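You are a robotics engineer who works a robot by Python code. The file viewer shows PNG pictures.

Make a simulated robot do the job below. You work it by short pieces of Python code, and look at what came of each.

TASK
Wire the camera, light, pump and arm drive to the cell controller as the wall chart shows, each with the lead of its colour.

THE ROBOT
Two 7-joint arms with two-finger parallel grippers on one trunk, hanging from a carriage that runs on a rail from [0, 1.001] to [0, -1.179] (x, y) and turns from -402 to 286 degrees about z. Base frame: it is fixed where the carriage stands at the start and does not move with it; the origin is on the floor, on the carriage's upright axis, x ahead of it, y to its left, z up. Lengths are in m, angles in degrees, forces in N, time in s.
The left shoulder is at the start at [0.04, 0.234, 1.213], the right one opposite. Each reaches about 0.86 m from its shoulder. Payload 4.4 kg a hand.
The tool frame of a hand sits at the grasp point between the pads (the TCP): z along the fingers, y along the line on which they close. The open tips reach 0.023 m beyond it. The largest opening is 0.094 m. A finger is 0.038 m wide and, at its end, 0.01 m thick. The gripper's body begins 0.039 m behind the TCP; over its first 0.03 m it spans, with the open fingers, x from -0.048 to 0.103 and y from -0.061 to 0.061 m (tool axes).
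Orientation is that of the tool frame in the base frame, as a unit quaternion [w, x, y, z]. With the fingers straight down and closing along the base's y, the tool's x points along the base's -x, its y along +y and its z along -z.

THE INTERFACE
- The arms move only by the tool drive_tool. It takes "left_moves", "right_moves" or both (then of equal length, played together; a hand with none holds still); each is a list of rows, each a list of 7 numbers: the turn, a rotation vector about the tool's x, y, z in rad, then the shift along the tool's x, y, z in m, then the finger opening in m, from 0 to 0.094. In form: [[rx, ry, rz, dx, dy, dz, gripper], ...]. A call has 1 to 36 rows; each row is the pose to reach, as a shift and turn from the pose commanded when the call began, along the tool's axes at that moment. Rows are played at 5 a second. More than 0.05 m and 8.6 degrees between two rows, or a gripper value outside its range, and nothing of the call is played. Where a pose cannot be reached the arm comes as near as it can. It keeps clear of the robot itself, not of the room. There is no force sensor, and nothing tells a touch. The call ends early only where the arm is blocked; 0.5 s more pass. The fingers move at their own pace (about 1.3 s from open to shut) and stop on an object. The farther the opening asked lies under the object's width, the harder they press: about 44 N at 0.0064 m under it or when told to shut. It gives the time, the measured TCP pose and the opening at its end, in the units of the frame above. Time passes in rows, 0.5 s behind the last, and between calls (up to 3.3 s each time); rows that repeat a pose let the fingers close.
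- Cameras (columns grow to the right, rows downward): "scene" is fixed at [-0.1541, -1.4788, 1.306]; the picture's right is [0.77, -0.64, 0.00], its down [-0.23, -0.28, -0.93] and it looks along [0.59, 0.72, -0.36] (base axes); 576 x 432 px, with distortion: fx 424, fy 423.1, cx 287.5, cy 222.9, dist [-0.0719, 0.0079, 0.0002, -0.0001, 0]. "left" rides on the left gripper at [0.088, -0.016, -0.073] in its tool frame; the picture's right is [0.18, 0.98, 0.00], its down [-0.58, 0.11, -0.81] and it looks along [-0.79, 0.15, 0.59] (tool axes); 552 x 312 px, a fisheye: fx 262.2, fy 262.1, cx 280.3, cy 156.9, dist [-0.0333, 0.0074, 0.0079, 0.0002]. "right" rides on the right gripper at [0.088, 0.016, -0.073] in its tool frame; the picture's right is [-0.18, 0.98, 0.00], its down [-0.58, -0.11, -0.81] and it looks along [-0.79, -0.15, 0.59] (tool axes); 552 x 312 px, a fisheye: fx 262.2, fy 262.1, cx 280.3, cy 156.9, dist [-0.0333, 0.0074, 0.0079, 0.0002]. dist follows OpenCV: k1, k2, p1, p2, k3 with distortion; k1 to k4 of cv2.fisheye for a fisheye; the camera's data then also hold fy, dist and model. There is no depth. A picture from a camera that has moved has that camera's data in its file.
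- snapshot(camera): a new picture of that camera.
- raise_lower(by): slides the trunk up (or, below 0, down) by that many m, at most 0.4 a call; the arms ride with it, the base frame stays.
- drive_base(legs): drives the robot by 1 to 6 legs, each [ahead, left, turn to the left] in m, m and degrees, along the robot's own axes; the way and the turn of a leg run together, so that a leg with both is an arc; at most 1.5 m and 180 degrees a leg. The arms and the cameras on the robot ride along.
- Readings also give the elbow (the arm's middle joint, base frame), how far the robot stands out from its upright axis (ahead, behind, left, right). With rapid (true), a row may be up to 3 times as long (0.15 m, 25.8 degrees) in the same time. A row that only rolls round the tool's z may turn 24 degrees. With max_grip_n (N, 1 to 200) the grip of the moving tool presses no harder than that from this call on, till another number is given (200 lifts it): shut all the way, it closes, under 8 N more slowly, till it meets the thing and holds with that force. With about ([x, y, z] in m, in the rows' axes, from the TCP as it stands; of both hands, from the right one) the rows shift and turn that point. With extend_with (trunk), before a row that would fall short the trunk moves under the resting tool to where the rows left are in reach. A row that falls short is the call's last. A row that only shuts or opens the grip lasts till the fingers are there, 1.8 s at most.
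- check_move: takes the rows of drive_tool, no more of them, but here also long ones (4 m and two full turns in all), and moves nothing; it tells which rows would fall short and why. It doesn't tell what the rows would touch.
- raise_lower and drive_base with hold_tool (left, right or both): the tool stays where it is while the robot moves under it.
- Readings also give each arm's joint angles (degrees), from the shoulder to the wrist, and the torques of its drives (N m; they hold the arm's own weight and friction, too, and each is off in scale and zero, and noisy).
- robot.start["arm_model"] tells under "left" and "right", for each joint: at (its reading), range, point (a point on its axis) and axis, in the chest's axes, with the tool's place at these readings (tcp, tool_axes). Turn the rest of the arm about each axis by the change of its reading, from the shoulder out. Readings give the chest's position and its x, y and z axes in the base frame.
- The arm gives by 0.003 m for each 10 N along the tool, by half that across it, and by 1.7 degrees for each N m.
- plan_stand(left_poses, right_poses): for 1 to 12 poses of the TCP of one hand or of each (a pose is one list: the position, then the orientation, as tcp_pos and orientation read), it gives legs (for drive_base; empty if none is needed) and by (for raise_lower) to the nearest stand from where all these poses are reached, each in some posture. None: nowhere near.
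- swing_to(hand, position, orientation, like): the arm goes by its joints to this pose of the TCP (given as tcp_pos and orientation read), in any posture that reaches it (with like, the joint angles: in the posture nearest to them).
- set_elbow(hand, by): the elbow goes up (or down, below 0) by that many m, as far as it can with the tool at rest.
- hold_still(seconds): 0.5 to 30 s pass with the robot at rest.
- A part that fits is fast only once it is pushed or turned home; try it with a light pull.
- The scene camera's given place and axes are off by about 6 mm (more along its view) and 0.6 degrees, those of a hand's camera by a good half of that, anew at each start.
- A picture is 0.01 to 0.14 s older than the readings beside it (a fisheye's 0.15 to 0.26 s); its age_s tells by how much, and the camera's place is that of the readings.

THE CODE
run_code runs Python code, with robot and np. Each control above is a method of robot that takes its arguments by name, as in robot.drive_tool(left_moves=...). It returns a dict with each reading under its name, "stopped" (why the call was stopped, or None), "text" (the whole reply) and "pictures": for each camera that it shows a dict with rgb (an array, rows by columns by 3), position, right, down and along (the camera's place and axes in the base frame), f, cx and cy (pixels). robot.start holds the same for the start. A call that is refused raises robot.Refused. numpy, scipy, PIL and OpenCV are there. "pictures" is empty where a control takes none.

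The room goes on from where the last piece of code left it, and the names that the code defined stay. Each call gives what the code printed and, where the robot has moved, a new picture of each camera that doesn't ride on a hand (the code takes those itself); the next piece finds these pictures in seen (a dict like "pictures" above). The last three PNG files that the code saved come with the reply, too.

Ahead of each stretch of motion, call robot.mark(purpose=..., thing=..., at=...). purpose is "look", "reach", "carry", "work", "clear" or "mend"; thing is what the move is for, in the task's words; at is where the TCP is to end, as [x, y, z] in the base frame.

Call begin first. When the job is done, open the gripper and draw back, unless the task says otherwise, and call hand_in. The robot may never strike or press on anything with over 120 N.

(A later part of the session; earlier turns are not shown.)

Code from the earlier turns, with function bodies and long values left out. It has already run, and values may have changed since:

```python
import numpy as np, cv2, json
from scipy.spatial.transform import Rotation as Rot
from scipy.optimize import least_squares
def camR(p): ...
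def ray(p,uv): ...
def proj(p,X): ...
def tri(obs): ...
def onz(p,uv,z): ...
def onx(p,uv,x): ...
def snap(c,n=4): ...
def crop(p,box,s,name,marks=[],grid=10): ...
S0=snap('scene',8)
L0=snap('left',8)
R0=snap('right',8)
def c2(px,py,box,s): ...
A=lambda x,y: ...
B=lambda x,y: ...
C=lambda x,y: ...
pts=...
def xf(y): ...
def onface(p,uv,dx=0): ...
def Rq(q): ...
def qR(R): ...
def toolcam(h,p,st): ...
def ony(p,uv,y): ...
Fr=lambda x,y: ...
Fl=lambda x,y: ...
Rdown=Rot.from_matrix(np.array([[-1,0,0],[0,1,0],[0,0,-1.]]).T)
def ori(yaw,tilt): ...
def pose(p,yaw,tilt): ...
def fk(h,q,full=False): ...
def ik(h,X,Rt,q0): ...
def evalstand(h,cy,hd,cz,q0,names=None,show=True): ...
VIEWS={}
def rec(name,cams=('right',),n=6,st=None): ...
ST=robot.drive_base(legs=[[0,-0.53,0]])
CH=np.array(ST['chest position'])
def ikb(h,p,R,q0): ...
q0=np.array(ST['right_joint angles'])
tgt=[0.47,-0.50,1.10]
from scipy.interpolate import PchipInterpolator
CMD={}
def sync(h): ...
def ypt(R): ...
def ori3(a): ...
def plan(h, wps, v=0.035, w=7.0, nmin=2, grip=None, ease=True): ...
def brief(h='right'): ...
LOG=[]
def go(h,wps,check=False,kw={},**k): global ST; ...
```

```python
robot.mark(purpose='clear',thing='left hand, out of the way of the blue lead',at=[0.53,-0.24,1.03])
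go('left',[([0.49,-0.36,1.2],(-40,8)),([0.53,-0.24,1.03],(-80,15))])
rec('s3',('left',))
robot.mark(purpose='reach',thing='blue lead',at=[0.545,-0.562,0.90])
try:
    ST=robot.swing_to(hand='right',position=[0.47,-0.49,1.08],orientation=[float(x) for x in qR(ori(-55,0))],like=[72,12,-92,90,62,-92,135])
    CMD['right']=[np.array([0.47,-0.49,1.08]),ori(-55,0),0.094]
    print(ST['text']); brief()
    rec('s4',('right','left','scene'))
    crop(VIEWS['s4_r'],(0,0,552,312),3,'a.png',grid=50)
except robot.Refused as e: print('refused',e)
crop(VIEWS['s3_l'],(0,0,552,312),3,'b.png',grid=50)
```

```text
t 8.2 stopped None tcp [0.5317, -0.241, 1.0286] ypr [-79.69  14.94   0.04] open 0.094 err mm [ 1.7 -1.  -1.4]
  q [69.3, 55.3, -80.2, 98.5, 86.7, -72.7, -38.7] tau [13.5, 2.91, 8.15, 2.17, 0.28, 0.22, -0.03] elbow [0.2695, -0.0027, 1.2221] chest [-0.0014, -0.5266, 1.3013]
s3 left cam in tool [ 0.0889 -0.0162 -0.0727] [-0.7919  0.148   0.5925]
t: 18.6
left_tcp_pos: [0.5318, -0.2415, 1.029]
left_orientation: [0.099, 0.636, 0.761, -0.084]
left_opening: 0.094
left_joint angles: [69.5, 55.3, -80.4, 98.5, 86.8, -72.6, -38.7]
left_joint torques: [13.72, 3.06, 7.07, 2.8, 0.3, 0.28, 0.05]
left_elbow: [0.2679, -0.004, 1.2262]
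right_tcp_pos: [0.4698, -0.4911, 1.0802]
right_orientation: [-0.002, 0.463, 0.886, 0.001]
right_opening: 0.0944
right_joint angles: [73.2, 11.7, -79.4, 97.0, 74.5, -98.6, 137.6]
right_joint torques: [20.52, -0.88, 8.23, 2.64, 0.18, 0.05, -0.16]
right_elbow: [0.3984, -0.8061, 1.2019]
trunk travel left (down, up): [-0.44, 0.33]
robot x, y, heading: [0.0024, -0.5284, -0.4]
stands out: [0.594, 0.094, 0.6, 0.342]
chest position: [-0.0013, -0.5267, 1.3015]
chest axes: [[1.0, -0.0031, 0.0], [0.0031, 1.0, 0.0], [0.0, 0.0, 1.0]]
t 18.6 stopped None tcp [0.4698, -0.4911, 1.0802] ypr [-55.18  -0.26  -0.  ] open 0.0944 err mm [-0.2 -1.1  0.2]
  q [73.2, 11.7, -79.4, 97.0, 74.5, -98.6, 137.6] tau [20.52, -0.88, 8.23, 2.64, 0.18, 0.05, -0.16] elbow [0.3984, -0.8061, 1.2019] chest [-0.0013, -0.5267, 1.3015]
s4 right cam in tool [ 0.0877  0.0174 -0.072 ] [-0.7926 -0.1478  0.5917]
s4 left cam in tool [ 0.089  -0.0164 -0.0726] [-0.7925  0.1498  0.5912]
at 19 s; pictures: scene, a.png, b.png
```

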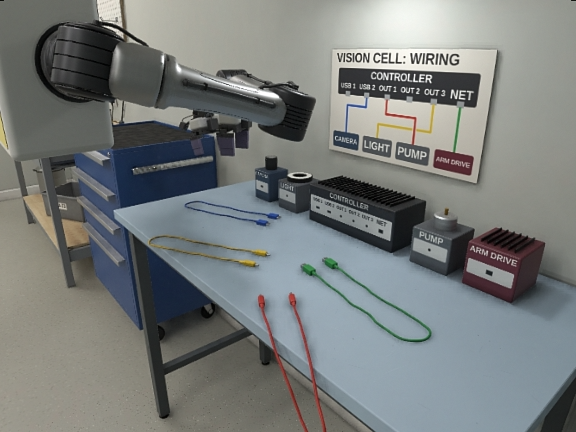

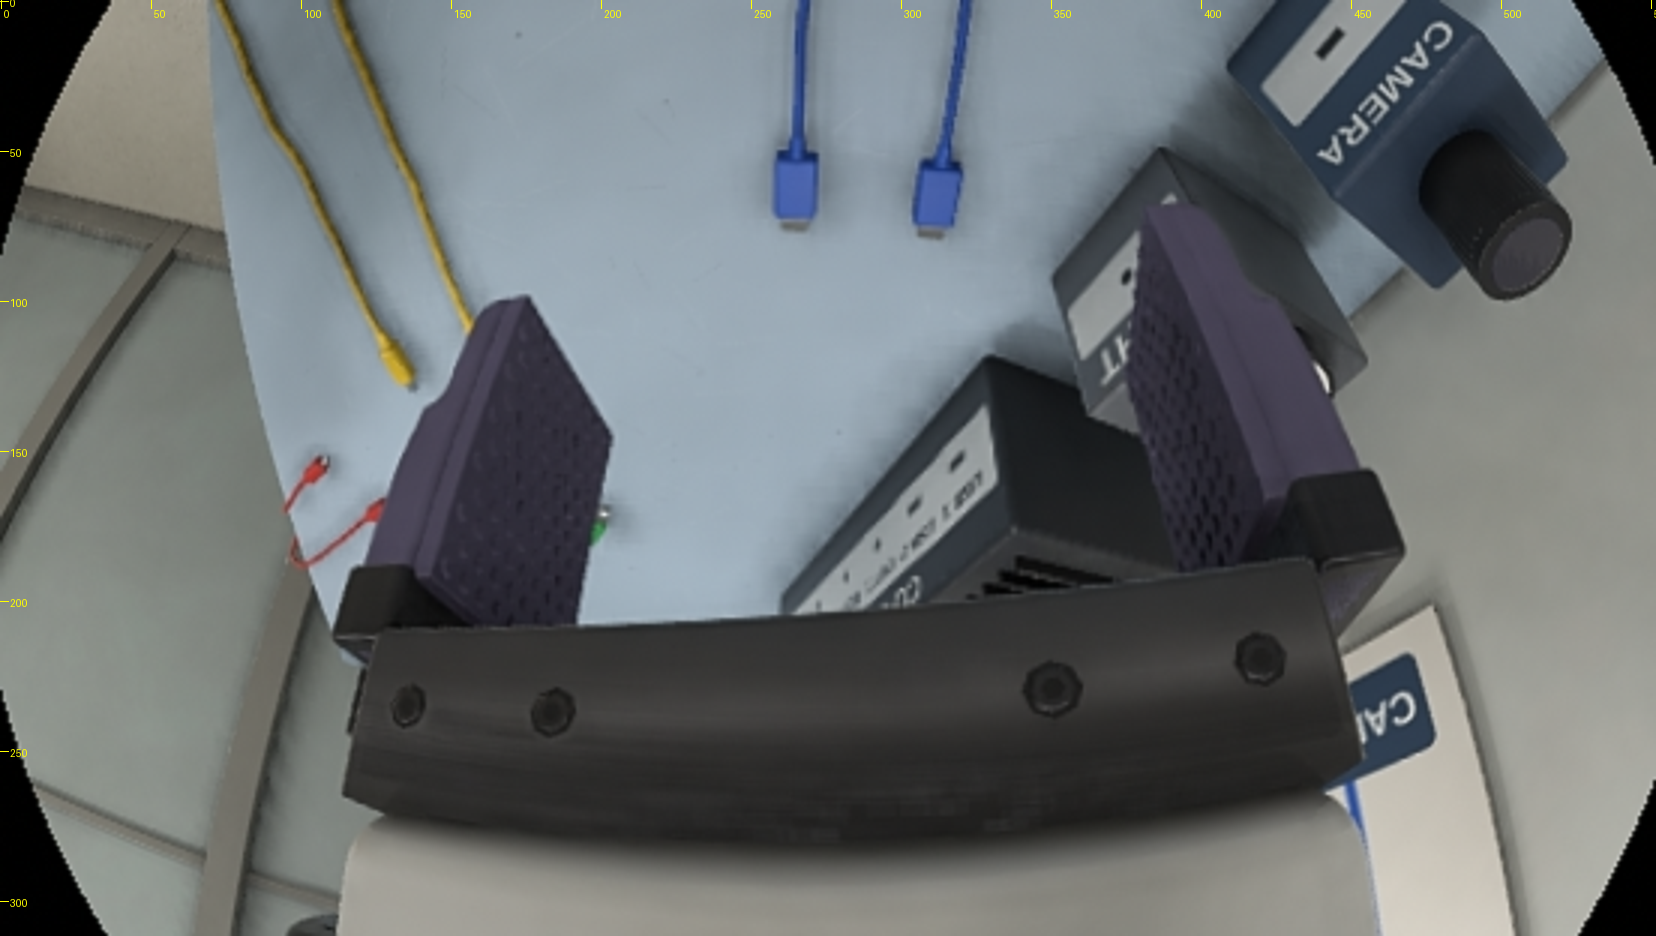

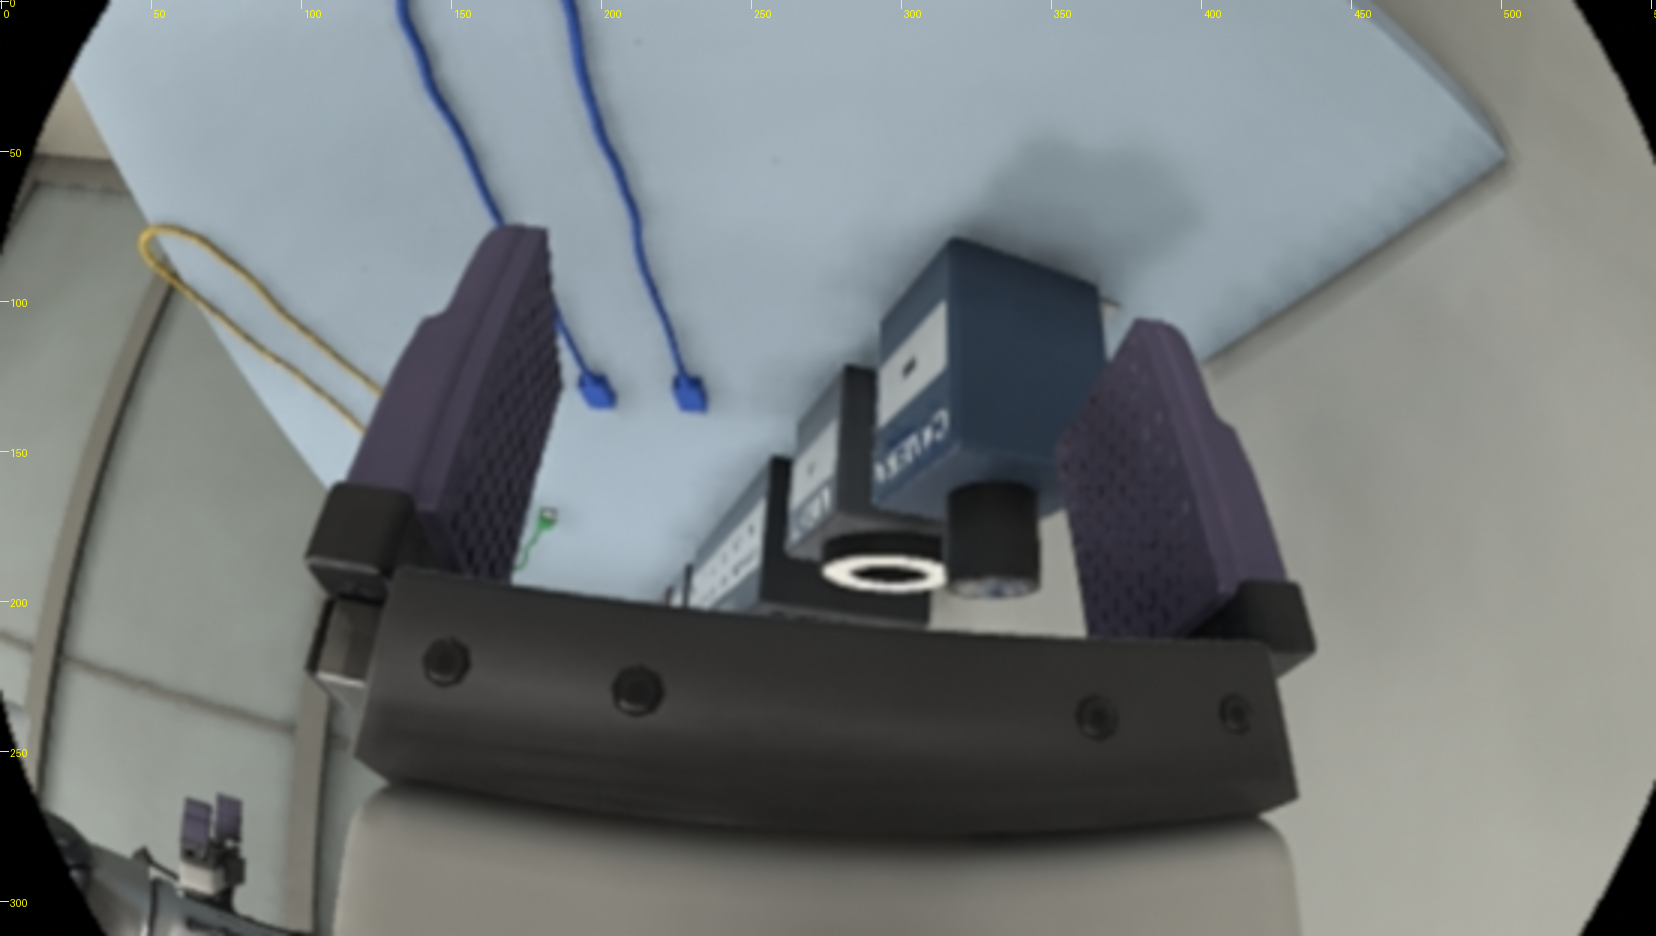

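```python
V=VIEWS
crop(V['s4_r'],(245,35,335,90),18,'a.png',grid=10)
crop(V['s4_r'],(340,0,530,150),8,'b.png',grid=10)
crop(V['s4_r'],(250,110,400,215),10,'c.png',grid=10)
```

```text
at 19 s; pictures: a.png, b.png, c.png
```

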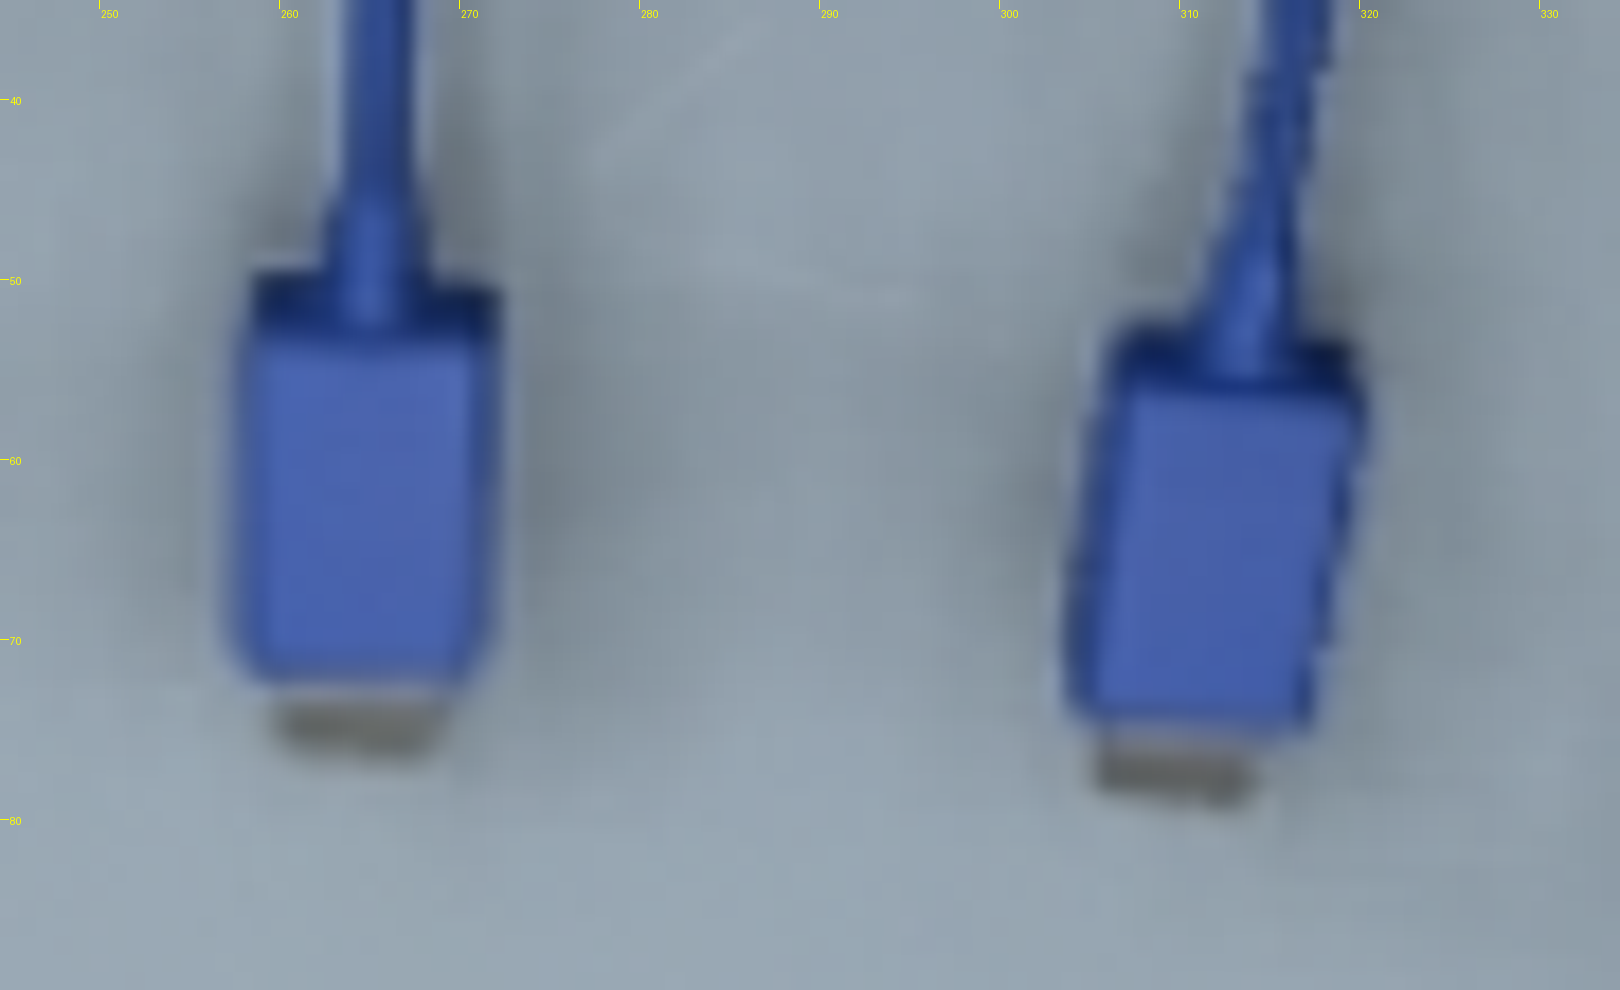

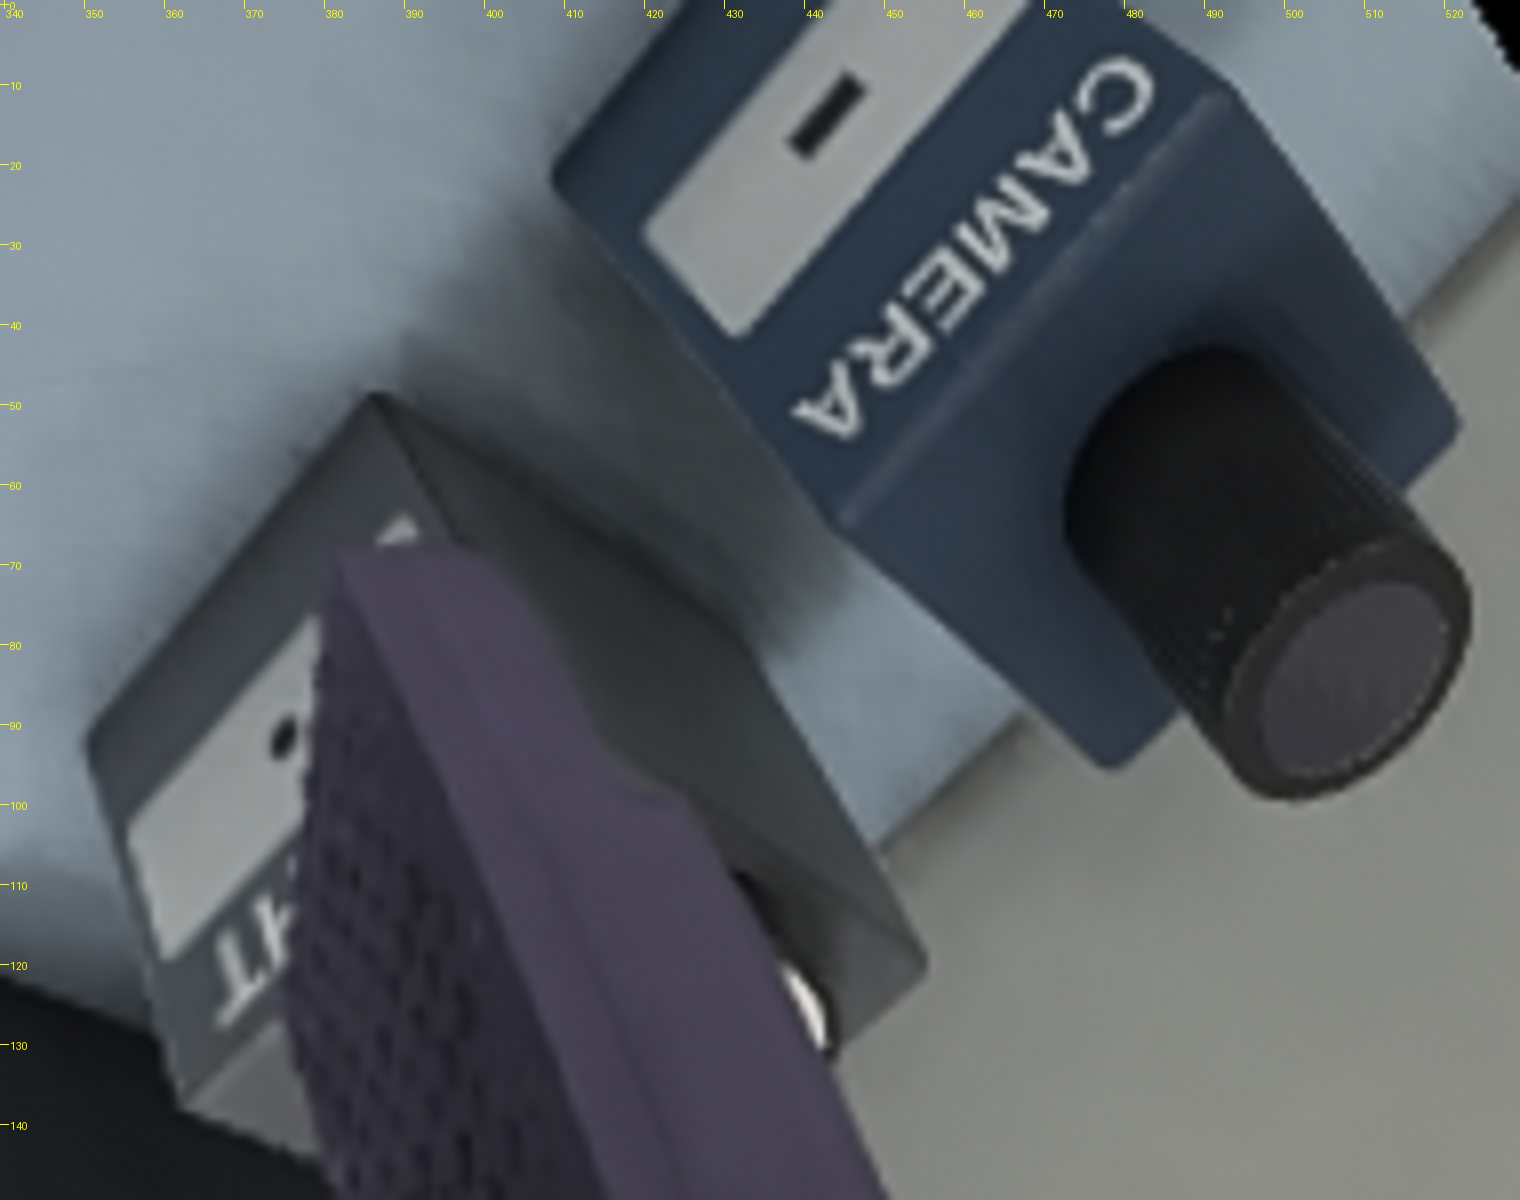

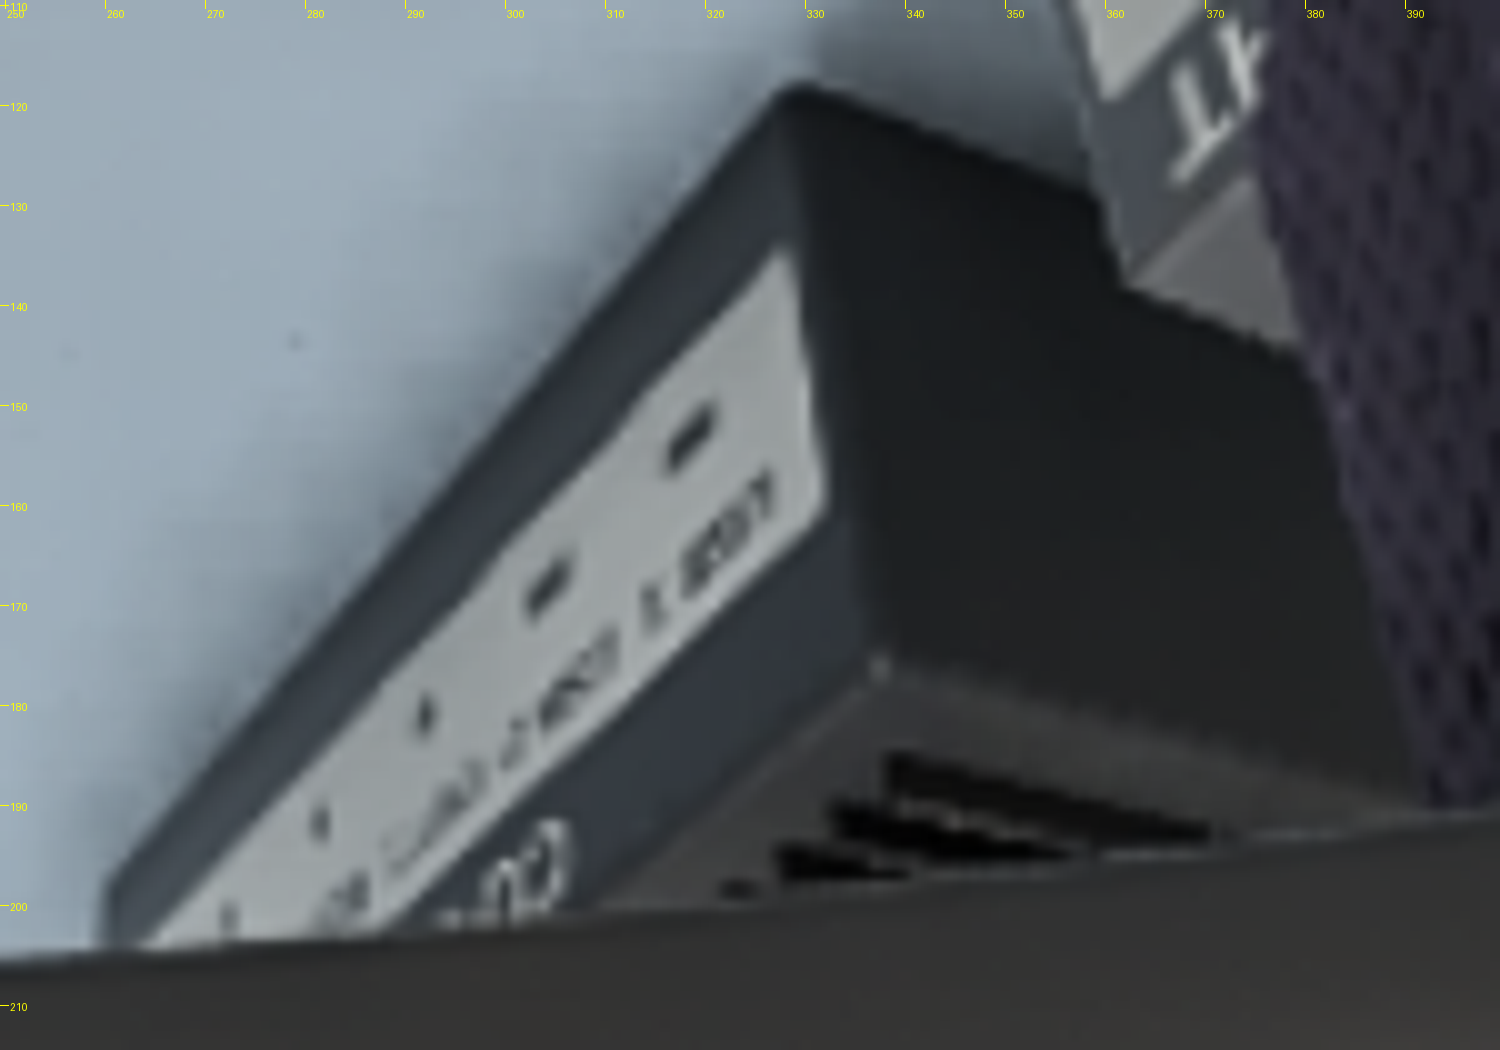

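```python
from scipy.ndimage import map_coordinates, gaussian_filter
NOM={}
for h,sy in (('right',1),('left',-1)):
    vs=[v for v in V.values() if v['cam']==h]
    pos=np.mean([v['R'].inv().apply(v['position']-v['tcp']) for v in vs],0)
    M=Rot.from_matrix([v['R'].inv().apply(camR(v)).T for v in vs]).mean()
    print(h,pos,M.as_matrix().T)
    NOM[h]=(np.array([0.088,0.016*sy,-0.073]),M)
def toolpose0(v):
    h=v['cam'];Rc=Rot.from_matrix(camR(v).T)
    R1=Rc*NOM[h][1].inv(); R=Rot.concatenate([R1,v['R']]).mean()
    t=0.5*(v['position']-R.apply(NOM[h][0]))+0.5*v['tcp']
    return t,R
HE={'right':np.zeros(6),'left':np.zeros(6),'scene':np.zeros(6)}
DV={}
def mk(v,pos,Rc):
    q=dict(v);q['position']=pos;q['right'],q['down'],q['along']=Rc.as_matrix().T;return q
def tpose(name,dv=None):
    v=V[name]
    if 'tp0' not in v: v['tp0']=toolpose0(v)
    t,R=v['tp0'];d=DV.get(name,np.zeros(6)) if dv is None else dv
    return t+d[:3],Rot.from_rotvec(d[3:])*R
def camT(h,he=None):
    he=HE[h] if he is None else he
    v=R0 if h=='right' else L0
    return mk(v,NOM[h][0]+he[:3],Rot.from_rotvec(he[3:])*NOM[h][1])
def cam(name,he=None,dv=None):
    v=V[name];h=v['cam'];he=HE[h] if he is None else he
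    if h=='scene': return mk(v,v['position']+he[:3],Rot.from_rotvec(he[3:])*Rot.from_matrix(camR(v).T))
    t,R=tpose(name,dv)
    return mk(v,t+R.apply(NOM[h][0]+he[:3]),R*Rot.from_rotvec(he[3:])*NOM[h][1])
PT={'cam':[0.615,-0.418,0.918],'light':[0.614,-0.543,0.918],'usb1':[0.612,-0.679,0.918],'usb2':[0.6115,-0.7236,0.918],'out1':[0.611,-0.768,0.918],'out2':[0.6106,-0.812,0.918],'out3':[0.61,-0.857,0.918],'net':[0.6094,-0.901,0.918],'pump':[0.608,-1.036,0.918],'drive':[0.606,-1.172,0.918]}
PT={k:np.array(v) for k,v in PT.items()}
SOCK={'cam':(.013,.0055),'usb1':(.013,.0055),'usb2':(.013,.0055),'net':(.013,.010),'drive':(.013,.010)}
for k in ('light','out1','out2','out3','pump'): SOCK[k]=(.006,.006)
def gray(v): return v['rgb'].astype(float)@[.3,.59,.11]
def sockcen(name,k,uv0,mg=None):
    c=cam(name);g=gray(V[name]);X=onx(c,uv0,PT[k][0])
    px=np.linalg.norm(X-c['position'])/c['f']; mg=mg or min(0.007,max(0.0025,2.5*px))
    w,hh=SOCK[k]
    for it in range(4):
        yy,zz=np.meshgrid(np.linspace(-w/2-mg,w/2+mg,61),np.linspace(-hh/2-mg,hh/2+mg,61))
        uv=proj(c,np.c_[np.full(yy.size,X[0]),X[1]+yy.ravel(),X[2]+zz.ravel()])
        I=map_coordinates(g,[uv[:,1],uv[:,0]],order=1,mode='nearest')
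        bg=np.percentile(I,75);lo=np.percentile(I,2)
        W=np.clip((bg-I)/(bg-lo),0.15,0.85)-0.15
        X=X+[0,(W*yy.ravel()).sum()/W.sum(),(W*zz.ravel()).sum()/W.sum()]
    return proj(c,X)
OBS={}
def addsock(name,d,sig=0.25):
    for k,uv in d.items():
        u=sockcen(name,k,np.array(uv,float)); OBS[(name,k)]=(u,sig)
        if np.linalg.norm(u-uv)>0.9: print('moved',name,k,np.round(u-uv,2))
addsock('s0_s',{'usb1':A(389,337),'usb2':A(445,359),'out1':A(504,381),'out2':A(567,405),'out3':A(633,430),'net':A(704,457),'cam':A(109,231),'light':A(235,278),'pump':A(947,549),'drive':A(1246,664)})
addsock('s0_r',{k:pts[k][1] for k in ('usb1','usb2','out1','out2','out3','net','light')})
F3=lambda x,y:c2(x,y,(0,0),3)
addsock('s2_r',{'drive':F3(916,511),'pump':F3(1054,496),'light':F3(1456,446),'cam':F3(1530,437),'usb1':F3(1368,458)})
addsock('s2_l',{'drive':F3(67,128),'pump':F3(179,115),'net':F3(319,105),'out3':F3(372,103),'out2':F3(432,102),'out1':F3(495,103),'usb2':F3(562,105),'usb1':F3(632,109),'light':F3(855,137),'cam':F3(1054,178)},0.35)
addsock('s0_l',{'cam':(68.3,59.8),'light':(26.5,62)},0.4)
addsock('s3_l',{'cam':F3(909,368),'light':F3(811,468)},0.35)
addsock('s4_r',{'cam':c2(827,116,(340,0),8),'usb1':c2(690,437,(250,110),10),'usb2':c2(547,585,(250,110),10),'out1':c2(425,715,(250,110),10),'out2':c2(319,823,(250,110),10)})
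OBS[('s4_r','light')]=(c2(284,738,(340,0),8),0.3)
# corners of the devices and specks on the table
def addpt(k,d,sig=0.5):
    for n,uv in d.items(): OBS[(n,k)]=(np.array(uv,float),sig)
    ob=[(cam(n),o[0]) for (n,kk),o in OBS.items() if kk==k]
    if k not in PT: PT[k]=tri(ob)[0]
addpt('T_speck1',{'s4_r':F3(519,35),'s0_r':B(1403,176),'s3_l':F3(362,269),'s0_s':C(513,262)})
print(tri([(cam(n),o[0]) for (n,kk),o in OBS.items() if kk=='T_speck1']))
crop(V['s4_r'],(100,50,480,230),4,'a.png',grid=20)
crop(V['s4_l'],(0,0,552,312),3,'b.png',grid=50)
```

```text
right [ 0.0869  0.017  -0.0723] [[-0.1839  0.9829 -0.0006]
 [-0.5822 -0.1095 -0.8056]
 [-0.792  -0.1478  0.5924]]
left [ 0.0876 -0.0162 -0.0722] [[ 0.1839  0.9829 -0.0012]
 [-0.5814  0.1078 -0.8064]
 [-0.7925  0.149   0.5913]]
moved s2_r usb1 [-3.91  0.78]
moved s2_l drive [ 1.16 -0.82]
(array([ 0.3505, -0.5161,  0.8718]), [array([ -2.2, -27.8]), array([-6. ,  4.3]), array([ 0.1, 11.5]), array([1.8, 2.9])])
at 19 s; pictures: a.png, b.png
```

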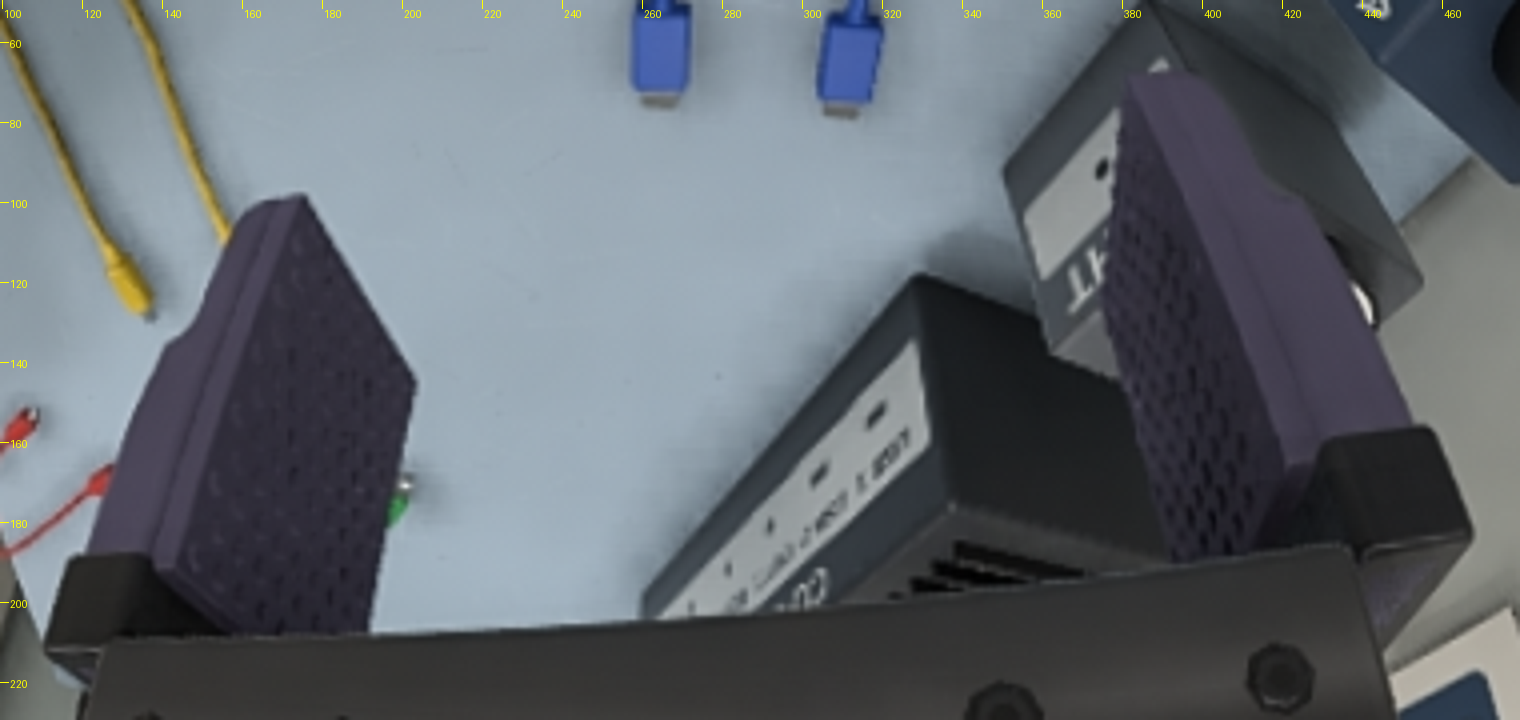

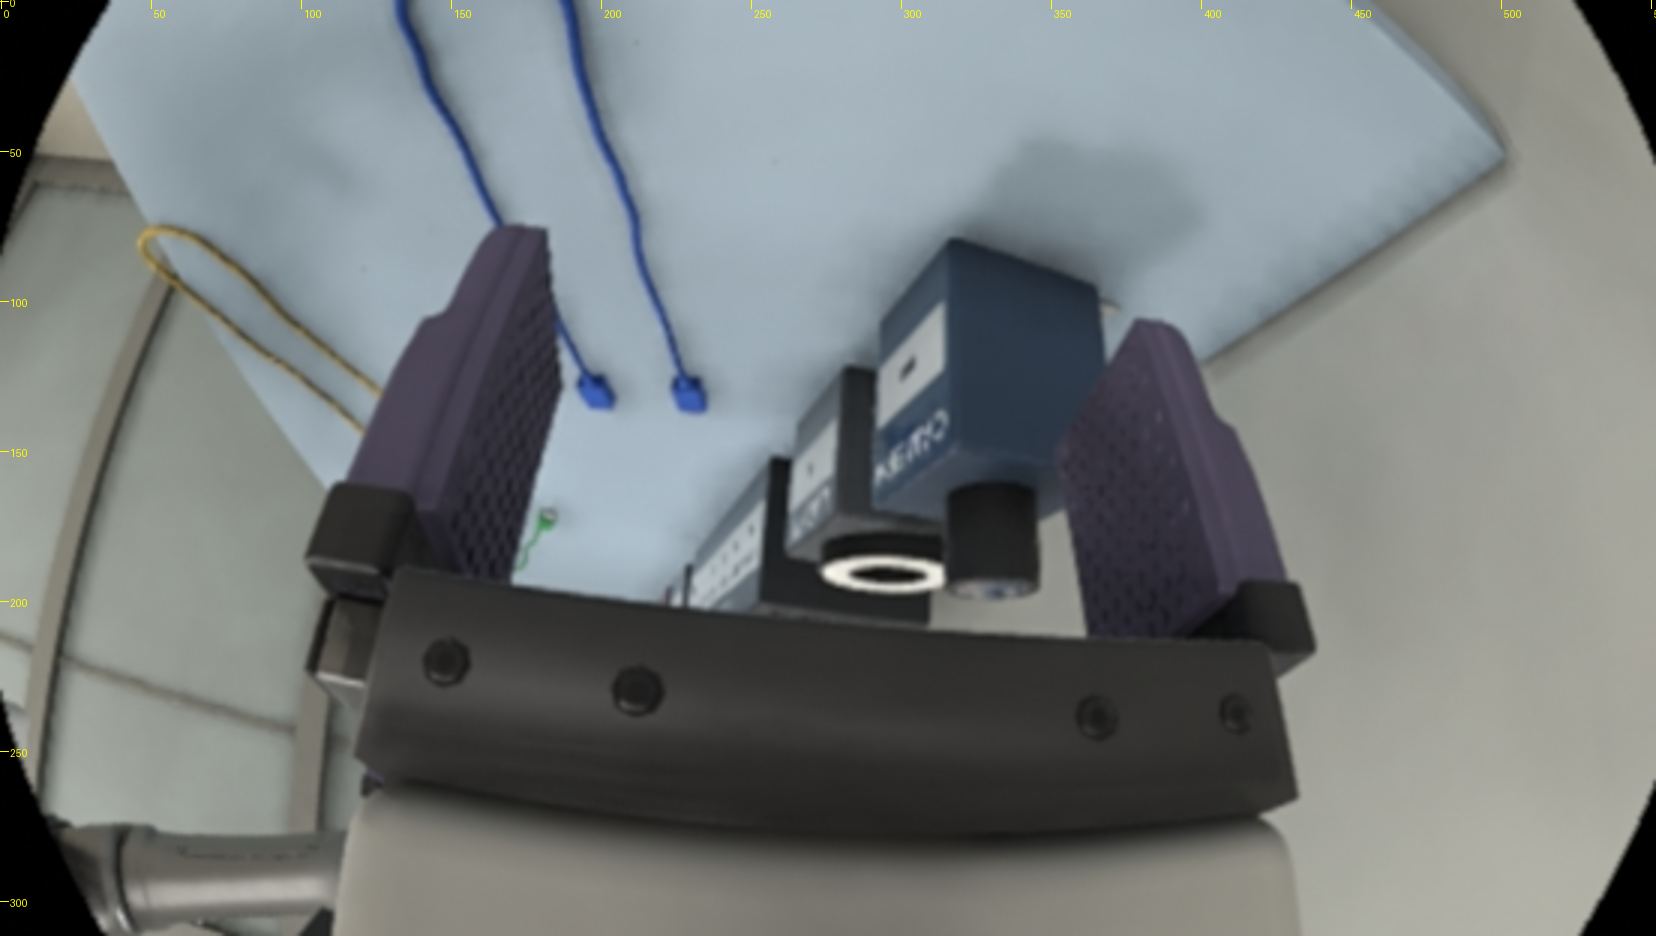

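```python
for k in [k for k in OBS if k[1]=='T_speck1']: del OBS[k]
del PT['T_speck1']; del OBS[('s2_r','usb1')]; del OBS[('s2_l','drive')]
print(tri([(cam('s0_r'),B(1403,176)),(cam('s0_s'),C(513,262)),(cam('s3_l'),F3(362,269))]))
addpt('T_s1',{'s0_r':B(1403,176),'s3_l':F3(362,269),'s0_s':C(513,262)},0.4)
print(proj(cam('s4_r'),PT['T_s1'])*3)
addpt('ctrlBL',{'s0_s':A(349,395),'s0_r':B(1081,618),'s4_r':c2(797,80,(250,110),10),'s2_l':F3(700,87),'s3_l':F3(773,456)},0.7)
addpt('lightBL',{'s0_s':A(193,332),'s0_r':B(1373,585),'s4_r':c2(377,390,(340,0),8),'s2_l':F3(919,118),'s3_l':F3(846,365)},0.7)
addpt('lightBR',{'s0_s':A(283,366),'s0_r':B(1197,602),'s4_r':c2(85,740,(340,0),8),'s2_l':F3(787,98)},0.7)
addpt('camBR',{'s0_s':A(148,308),'s0_r':B(1463,577),'s4_r':c2(549,177,(340,0),8),'s2_l':F3(987,135),'s3_l':F3(881,320)},0.7)
addpt('tcorner',{'s0_s':(114.2,209.7),'s0_r':(499.5,49.5)},0.7)
addpt('b2top',{'s0_s':C(1003,175),'s0_r':B(1235,525),'s4_r':c2(1222,560,(245,35),18),'s3_l':F3(692,400)},0.8)
addpt('b1top',{'s0_s':C(925,222),'s0_r':B(1183,455),'s4_r':c2(365,515,(245,35),18),'s3_l':F3(599,396)},0.8)
# finger corners: (camera, opening, side, sx, 'tip'/'top', uv)
FO=[('right',.0944,-1,1,'tip',Fr(304,194)),('right',.0944,-1,-1,'tip',Fr(417,380)),('right',.0944,-1,1,'top',Fr(172,573)),('right',.0944,1,1,'tip',Fr(1126,75)),('right',.0944,1,-1,'tip',Fr(1099,290)),('right',.0944,1,1,'top',Fr(1288,465)),
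('left',.094,-1,1,'tip',Fl(370,66)),('left',.094,-1,-1,'tip',Fl(392,272)),('left',.094,-1,1,'top',Fl(222,442)),('left',.094,1,1,'tip',Fl(1157,184)),('left',.094,1,-1,'tip',Fl(1046,360)),('left',.094,1,1,'top',Fl(1272,552))]
FG=np.array([0.0185,0.022,-0.030,0.0])
def BA(verbose=True):
    global FG
    names=sorted({n for n,k in OBS if V[n]['cam']!='scene'});keys=sorted({k for n,k in OBS})
    hs=['right','left','scene']
    x0=np.r_[np.concatenate([HE[h] for h in hs]),FG,np.concatenate([DV.get(n,np.zeros(6)) for n in names]),np.concatenate([PT[k] for k in keys])]
    byv={}
    for (n,k),(uv,s) in OBS.items(): byv.setdefault(n,[]).append((keys.index(k),uv,s))
    def un(x):
        return {h:x[6*i:6*i+6] for i,h in enumerate(hs)},x[18:22],{n:x[22+6*i:28+6*i] for i,n in enumerate(names)},x[22+6*len(names):].reshape(-1,3)
    def f(x,det=False):
        he,fg,dv,P=un(x);r=[];D={}
        for n,l in byv.items():
            c=cam(n,he[V[n]['cam']],dv.get(n))
            e=np.atleast_2d(proj(c,P[[a[0] for a in l]]))-np.array([a[1] for a in l])
            D[n]={keys[a[0]]:np.round(ee,1).tolist() for a,ee in zip(l,e)}
            e=(e/np.array([a[2] for a in l])[:,None]).ravel()
            r.append(np.sign(e)*np.sqrt(8*(np.sqrt(1+e*e/4)-1)))
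        ct={h:camT(h,he[h]) for h in hs[:2]};D['f']=[]
        for h,op,sy,sx,kind,uv in FO:
            e=proj(ct[h],[sx*fg[0],sy*(op/2+fg[3]),fg[1] if kind=='tip' else fg[2]])-uv; r.append(e/0.6);D['f'].append(np.round(e,1).tolist())
        r.append((fg-[0.0185,0.0225,-0.03,0])/[0.0007,0.001,0.003,0.0005])
        for h in hs: r.append(he[h]/(np.r_[[.003]*3,[.006]*3] if h!='scene' else np.r_[[.006]*3,[.01]*3]))
        for n in names: r.append(dv[n]/(np.r_[[.0004]*3,[.001]*3]*(2.5 if n[:2] in('s0','s1') else 1)))
        return D if det else np.concatenate(r)
    s=least_squares(f,x0,x_scale=1e-3,method='lm')
    he,FG,dv,P=un(s.x);HE.update(he);DV.update(dv)
    C_=np.sqrt(np.diag(np.linalg.inv(s.jac.T@s.jac)));she,sfg,sdv,sP=un(C_)
    for k,p in zip(keys,P): PT[k]=p
    if verbose:
        print('cost',round(2*s.cost,1),'dof',len(s.fun)-len(s.x))
        for h in hs: print(h,np.round(he[h][:3]*1000,1),np.round(np.degrees(he[h][3:]),2),'+-',np.round(she[h][:3]*1000,1),np.round(np.degrees(she[h][3:]),2))
        print('FG',FG)
        for k,p,sp in zip(keys,P,sP): print(k,p,np.round(sp*1000,1))
    return f(s.x,True)
D=BA()
for k,v in D.items(): print(k,v)
```

```text
(array([ 0.3519, -0.4976,  0.8661]), [array([1.9, 2. ]), array([-0.9,  2.8]), array([0.2, 2.6])])
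[531.323  -96.9248]
cost 67.5 dof 114
right [-3.2 -0.6  3.3] [-0.05  0.04 -0.37] +- [0.6 0.3 1. ] [0.09 0.1  0.07]
left [2.6 0.1 1.7] [ 0.35  0.05 -0.25] +- [0.7 0.3 1. ] [0.08 0.11 0.09]
scene [ -7.7 -12.7  -0.8] [-0.32  0.13  0.17] +- [4.4 2.5 3.9] [0.13 0.24 0.17]
FG [ 0.0181  0.0224 -0.0291  0.0007]
T_s1 [ 0.3495 -0.4981  0.8602] [0.9 1.1 1.3]
b1top [ 0.4926 -0.5845  0.8675] [1.  1.3 1.7]
b2top [ 0.5486 -0.5625  0.8682] [1.  1.3 1.7]
cam [ 0.6203 -0.4081  0.9079] [0.5 0.7 1.1]
camBR [ 0.6224 -0.4462  0.8619] [0.9 1.  1.6]
ctrlBL [ 0.6223 -0.6389  0.8617] [1.  1.1 1.6]
drive [ 0.618  -1.1777  0.9072] [3.  1.  2.3]
light [ 0.6198 -0.5378  0.908 ] [0.5 0.7 1.2]
lightBL [ 0.6218 -0.4939  0.8622] [0.9 1.  1.6]
lightBR [ 0.6224 -0.581   0.8615] [1.3 1.1 1.9]
net [ 0.6195 -0.9     0.9071] [1.  0.9 1.4]
out1 [ 0.6196 -0.7652  0.9074] [0.7 0.8 1.3]
out2 [ 0.6197 -0.8098  0.907 ] [0.8 0.8 1.3]
out3 [ 0.6194 -0.8552  0.9073] [1.  0.9 1.3]
pump [ 0.619  -1.0376  0.9069] [1.3 1.  1.4]
tcorner [ 0.2043 -0.1866  0.8565] [3.1 6.2 4.8]
usb1 [ 0.6197 -0.6752  0.9077] [0.7 0.7 1.2]
usb2 [ 0.6196 -0.7201  0.9074] [0.7 0.8 1.2]
s0_s {'usb1': [-0.0, -0.0], 'usb2': [-0.0, -0.1], 'out1': [0.0, -0.0], 'out2': [0.0, 0.1], 'out3': [0.1, -0.0], 'net': [0.0, -0.0], 'cam': [0.1, -0.1], 'light': [-0.1, -0.1], 'pump': [-0.0, 0.0], 'drive': [-0.0, 0.0], 'T_s1': [-0.3, 0.0], 'ctrlBL': [-0.2, -0.2], 'lightBL': [0.1, -0.3], 'lightBR': [0.1, 0.4], 'camBR': [0.1, 0.7], 'tcorner': [-0.6, 0.4], 'b2top': [0.3, 0.3], 'b1top': [0.5, 0.2]}
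s0_r {'usb1': [0.0, -0.0], 'usb2': [-0.1, -0.0], 'out1': [0.1, -0.0], 'out2': [0.0, -0.0], 'out3': [-0.0, 0.0], 'net': [0.0, 0.0], 'light': [-0.0, 0.0], 'T_s1': [0.1, -0.2], 'ctrlBL': [-0.5, -0.1], 'lightBL': [-0.1, 0.1], 'lightBR': [-0.2, 0.4], 'camBR': [0.5, -0.4], 'tcorner': [-0.1, 0.5], 'b2top': [0.0, 0.5], 'b1top': [-0.2, 0.5]}
s2_r {'drive': [-0.0, 0.0], 'pump': [0.0, 0.1], 'light': [0.0, 0.0], 'cam': [-0.2, -0.1]}
s2_l {'pump': [0.0, -0.1], 'net': [-0.0, -0.1], 'out3': [0.1, -0.1], 'out2': [0.2, -0.1], 'out1': [-0.1, -0.0], 'usb2': [-0.1, -0.1], 'usb1': [-0.1, -0.0], 'light': [-0.1, 0.0], 'cam': [-0.2, 0.1], 'ctrlBL': [0.2, 0.1], 'lightBL': [-0.1, 0.3], 'lightBR': [0.4, -0.1], 'camBR': [-0.1, -0.4]}
s0_l {'cam': [0.1, 0.1], 'light': [-0.0, -0.1]}
s3_l {'cam': [0.0, 0.3], 'light': [0.1, -0.0], 'T_s1': [0.3, 0.2], 'ctrlBL': [0.2, 0.0], 'lightBL': [0.1, 0.0], 'camBR': [0.3, 0.9], 'b2top': [-0.4, -0.1], 'b1top': [-0.6, 0.1]}
s4_r {'cam': [-0.0, -0.2], 'usb1': [0.0, -0.0], 'usb2': [0.1, -0.0], 'out1': [0.0, -0.0], 'out2': [0.0, 0.2], 'light': [-0.0, -0.0], 'ctrlBL': [-0.1, 0.0], 'lightBL': [-0.3, -0.3], 'lightBR': [-0.0, 0.1], 'camBR': [0.1, -0.2], 'b2top': [0.1, -0.1], 'b1top': [0.2, -0.4]}
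f [[-0.1, -0.2], [-0.6, -0.5], [0.6, -0.5], [-0.4, -0.2], [0.4, 1.8], [-0.0, 0.2], [0.3, -0.6], [-0.3, 0.6], [-0.2, 0.9], [0.0, -0.4], [1.0, -0.8], [-0.7, -0.4]]
at 19 s; pictures: none, as the robot has not moved
```

```python
cs=cam('s0_s');t,R=tpose('s0_r');G=lambda x,y:c2(x,y,(40,40),8)
def scene_tool(uv,y):
    X=ony(cs,uv,t[1]+y);return R.inv().apply(X-t)
for n,uv,y in [('fingertip front',G(520,840),-.057),('fingertip back',G(345,853),-.057),('black body low front',G(495,572),-.05),('black body top front',G(488,462),-.05),('white top front',G(468,315),-.05),('block low',G(543,505),-.02),('block low',G(543,505),-.0),('block low',G(543,505),-.04),('block top',G(530,362),-.02),('black body low back',G(258,578),-.05)]:
    print(n,scene_tool(uv,y))
c4=cam('s4_r');c2l=cam('s2_l')
print('ctrl top corner',tri([(c4,c2(880,665,(250,110),10)),(c2l,F3(668,168)),(cs,A(350,220))]))
print('fin1 front top',tri([(c4,c2(888,778,(250,110),10)),(c2l,F3(637,190)),(cs,A(392,205))]))
print('light top R',tri([(c4,c2(180,1105,(340,0),8)),(c2l,F3(776,168)),(cs,A(283,228))]))
print('cam top R',tri([(c4,c2(838,525,(340,0),8)),(c2l,F3(957,218)),(cs,A(148,166))]))
print('lens top',tri([(c4,c2(1350,675,(340,0),8)),(c2l,F3(1057,312)),(cs,A(156,84))]))
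print('ring top',tri([(cam('s3_l'),F3(888,573)),(c2l,F3(839,251)),(cs,A(299,178))]))
P18=lambda x,y:c2(x,y,(245,35),18)
for n,l in (('b1',[(240,340),(500,345),(492,682),(230,678)]),('b2',[(1105,392),(1365,400),(1315,732),(1065,715)])):
    X=np.array([onz(c4,P18(*u),0.869) for u in l]);print(n,X.mean(0),np.linalg.norm(X[0]-X[1]),np.linalg.norm(X[2]-X[3]),np.linalg.norm(X[0]-X[3]),np.linalg.norm(X[1]-X[2]))
    d=(X[2]+X[3]-X[0]-X[1]);print(np.degrees(np.arctan2(d[1],d[0])))
print(onz(c4,P18(1175,802),0.867),onz(c4,P18(1190,724),0.869),onz(c4,P18(1240,330),0.861),onz(c4,P18(1235,396),0.869))
```

```text
fingertip front [-0.0186 -0.057   0.0252]
fingertip back [ 0.0204 -0.057   0.0229]
black body low front [-0.0236 -0.05   -0.035 ]
black body top front [-0.0255 -0.0499 -0.0594]
white top front [-0.0255 -0.0499 -0.0915]
block low [-0.0455 -0.02   -0.0462]
block low [-0.0515  0.     -0.0443]
block low [-0.0395 -0.04   -0.0481]
block top [-0.0469 -0.0199 -0.079 ]
black body low back [ 0.0277 -0.05   -0.0384]
ctrl top corner (array([ 0.621 , -0.6402,  0.9687]), [array([-0.4, -0.1]), array([ 0.5, -0.2]), array([ 0.3, -0.2])])
fin1 front top (array([ 0.6343, -0.6567,  0.9761]), [array([0.4, 1.2]), array([-0.2,  0.5]), array([-0.6,  0.7])])
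light top R (array([ 0.6222, -0.5813,  0.9498]), [array([0.8, 1.1]), array([ 0.8, -1.3]), array([ 0.4, -0. ])])
cam top R (array([ 0.6261, -0.4579,  0.9586]), [array([-5.5,  9.1]), array([10.5, -1.5]), array([2.9, 0.9])])
lens top (array([ 0.6581, -0.4095,  1.0004]), [array([-1.4,  0.2]), array([0.6, 0.8]), array([-0.1,  0.2])])
ring top (array([ 0.6696, -0.5381,  0.9625]), [array([-0. ,  0.1]), array([-0.2,  0.3]), array([-0.2,  0.1])])
b1 [ 0.4923 -0.5843  0.869 ] 0.017640407125420057 0.018760120965305414 0.028878054243424437 0.028742705465643486
-68.69659687737426
b2 [ 0.5478 -0.5628  0.869 ] 0.018005056248516088 0.018318738455234306 0.027971943074293498 0.028982398547671942
-67.50185537354618
[ 0.5565 -0.584   0.867 ] [ 0.5532 -0.576   0.869 ] [ 0.543  -0.5486  0.861 ] [ 0.5423 -0.5497  0.869 ]
at 19 s; pictures: none, as the robot has not moved
```

```python
ZT=0.861
def hd(yaw): return np.array([np.cos(np.radians(yaw)),np.sin(np.radians(yaw)),0])
def grasp_pose(front,yaw,tilt,gap=0.0015,clear=0.001):
    a=np.radians(tilt);fw=0.0185*np.cos(a)+0.0228*np.sin(a);dn=0.0185*np.sin(a)+0.0228*np.cos(a)
    p=np.array(front,float)-hd(yaw)*(fw+gap);p[2]=ZT+clear+dn;return p
gp=grasp_pose([0.5532,-0.576,0],-67.5,12);print(gp)
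pre=gp-hd(-67.5)*0.022+[0,0,0.035]
robot.mark(purpose='reach',thing='blue lead, plug for the camera',at=[float(x) for x in gp])
go('right',[(pre,(-67.5,12))],grip=0.042,v=0.03)
rec('s5',('right','left'))
crop(V['s5_r'],(0,0,552,312),3,'a.png',grid=50);crop(V['s5_r'],(240,50,350,150),12,'b.png',grid=10);crop(V['s5_l'],(120,60,380,220),6,'c.png',grid=20)
```

```text
[ 0.5439 -0.5535  0.8881]
t 20.8 stopped None tcp [0.5357, -0.5346, 0.9218] ypr [-67.71  11.94   0.13] open 0.0418 err mm [ 0.2 -1.4 -1.3]
  q [65.5, 9.0, -90.5, 75.9, 59.1, -88.9, 137.3] tau [21.8, -1.4, 7.26, 3.59, 0.02, -0.14, -0.1] elbow [0.3806, -0.7893, 1.1478] chest [-0.0001, -0.5263, 1.3027]
s5 right cam in tool [ 0.0889  0.0176 -0.0733] [-0.7938 -0.1485  0.5898]
s5 left cam in tool [ 0.089  -0.0164 -0.0726] [-0.7925  0.1498  0.5912]
at 21 s; pictures: scene, a.png, b.png, c.png
```

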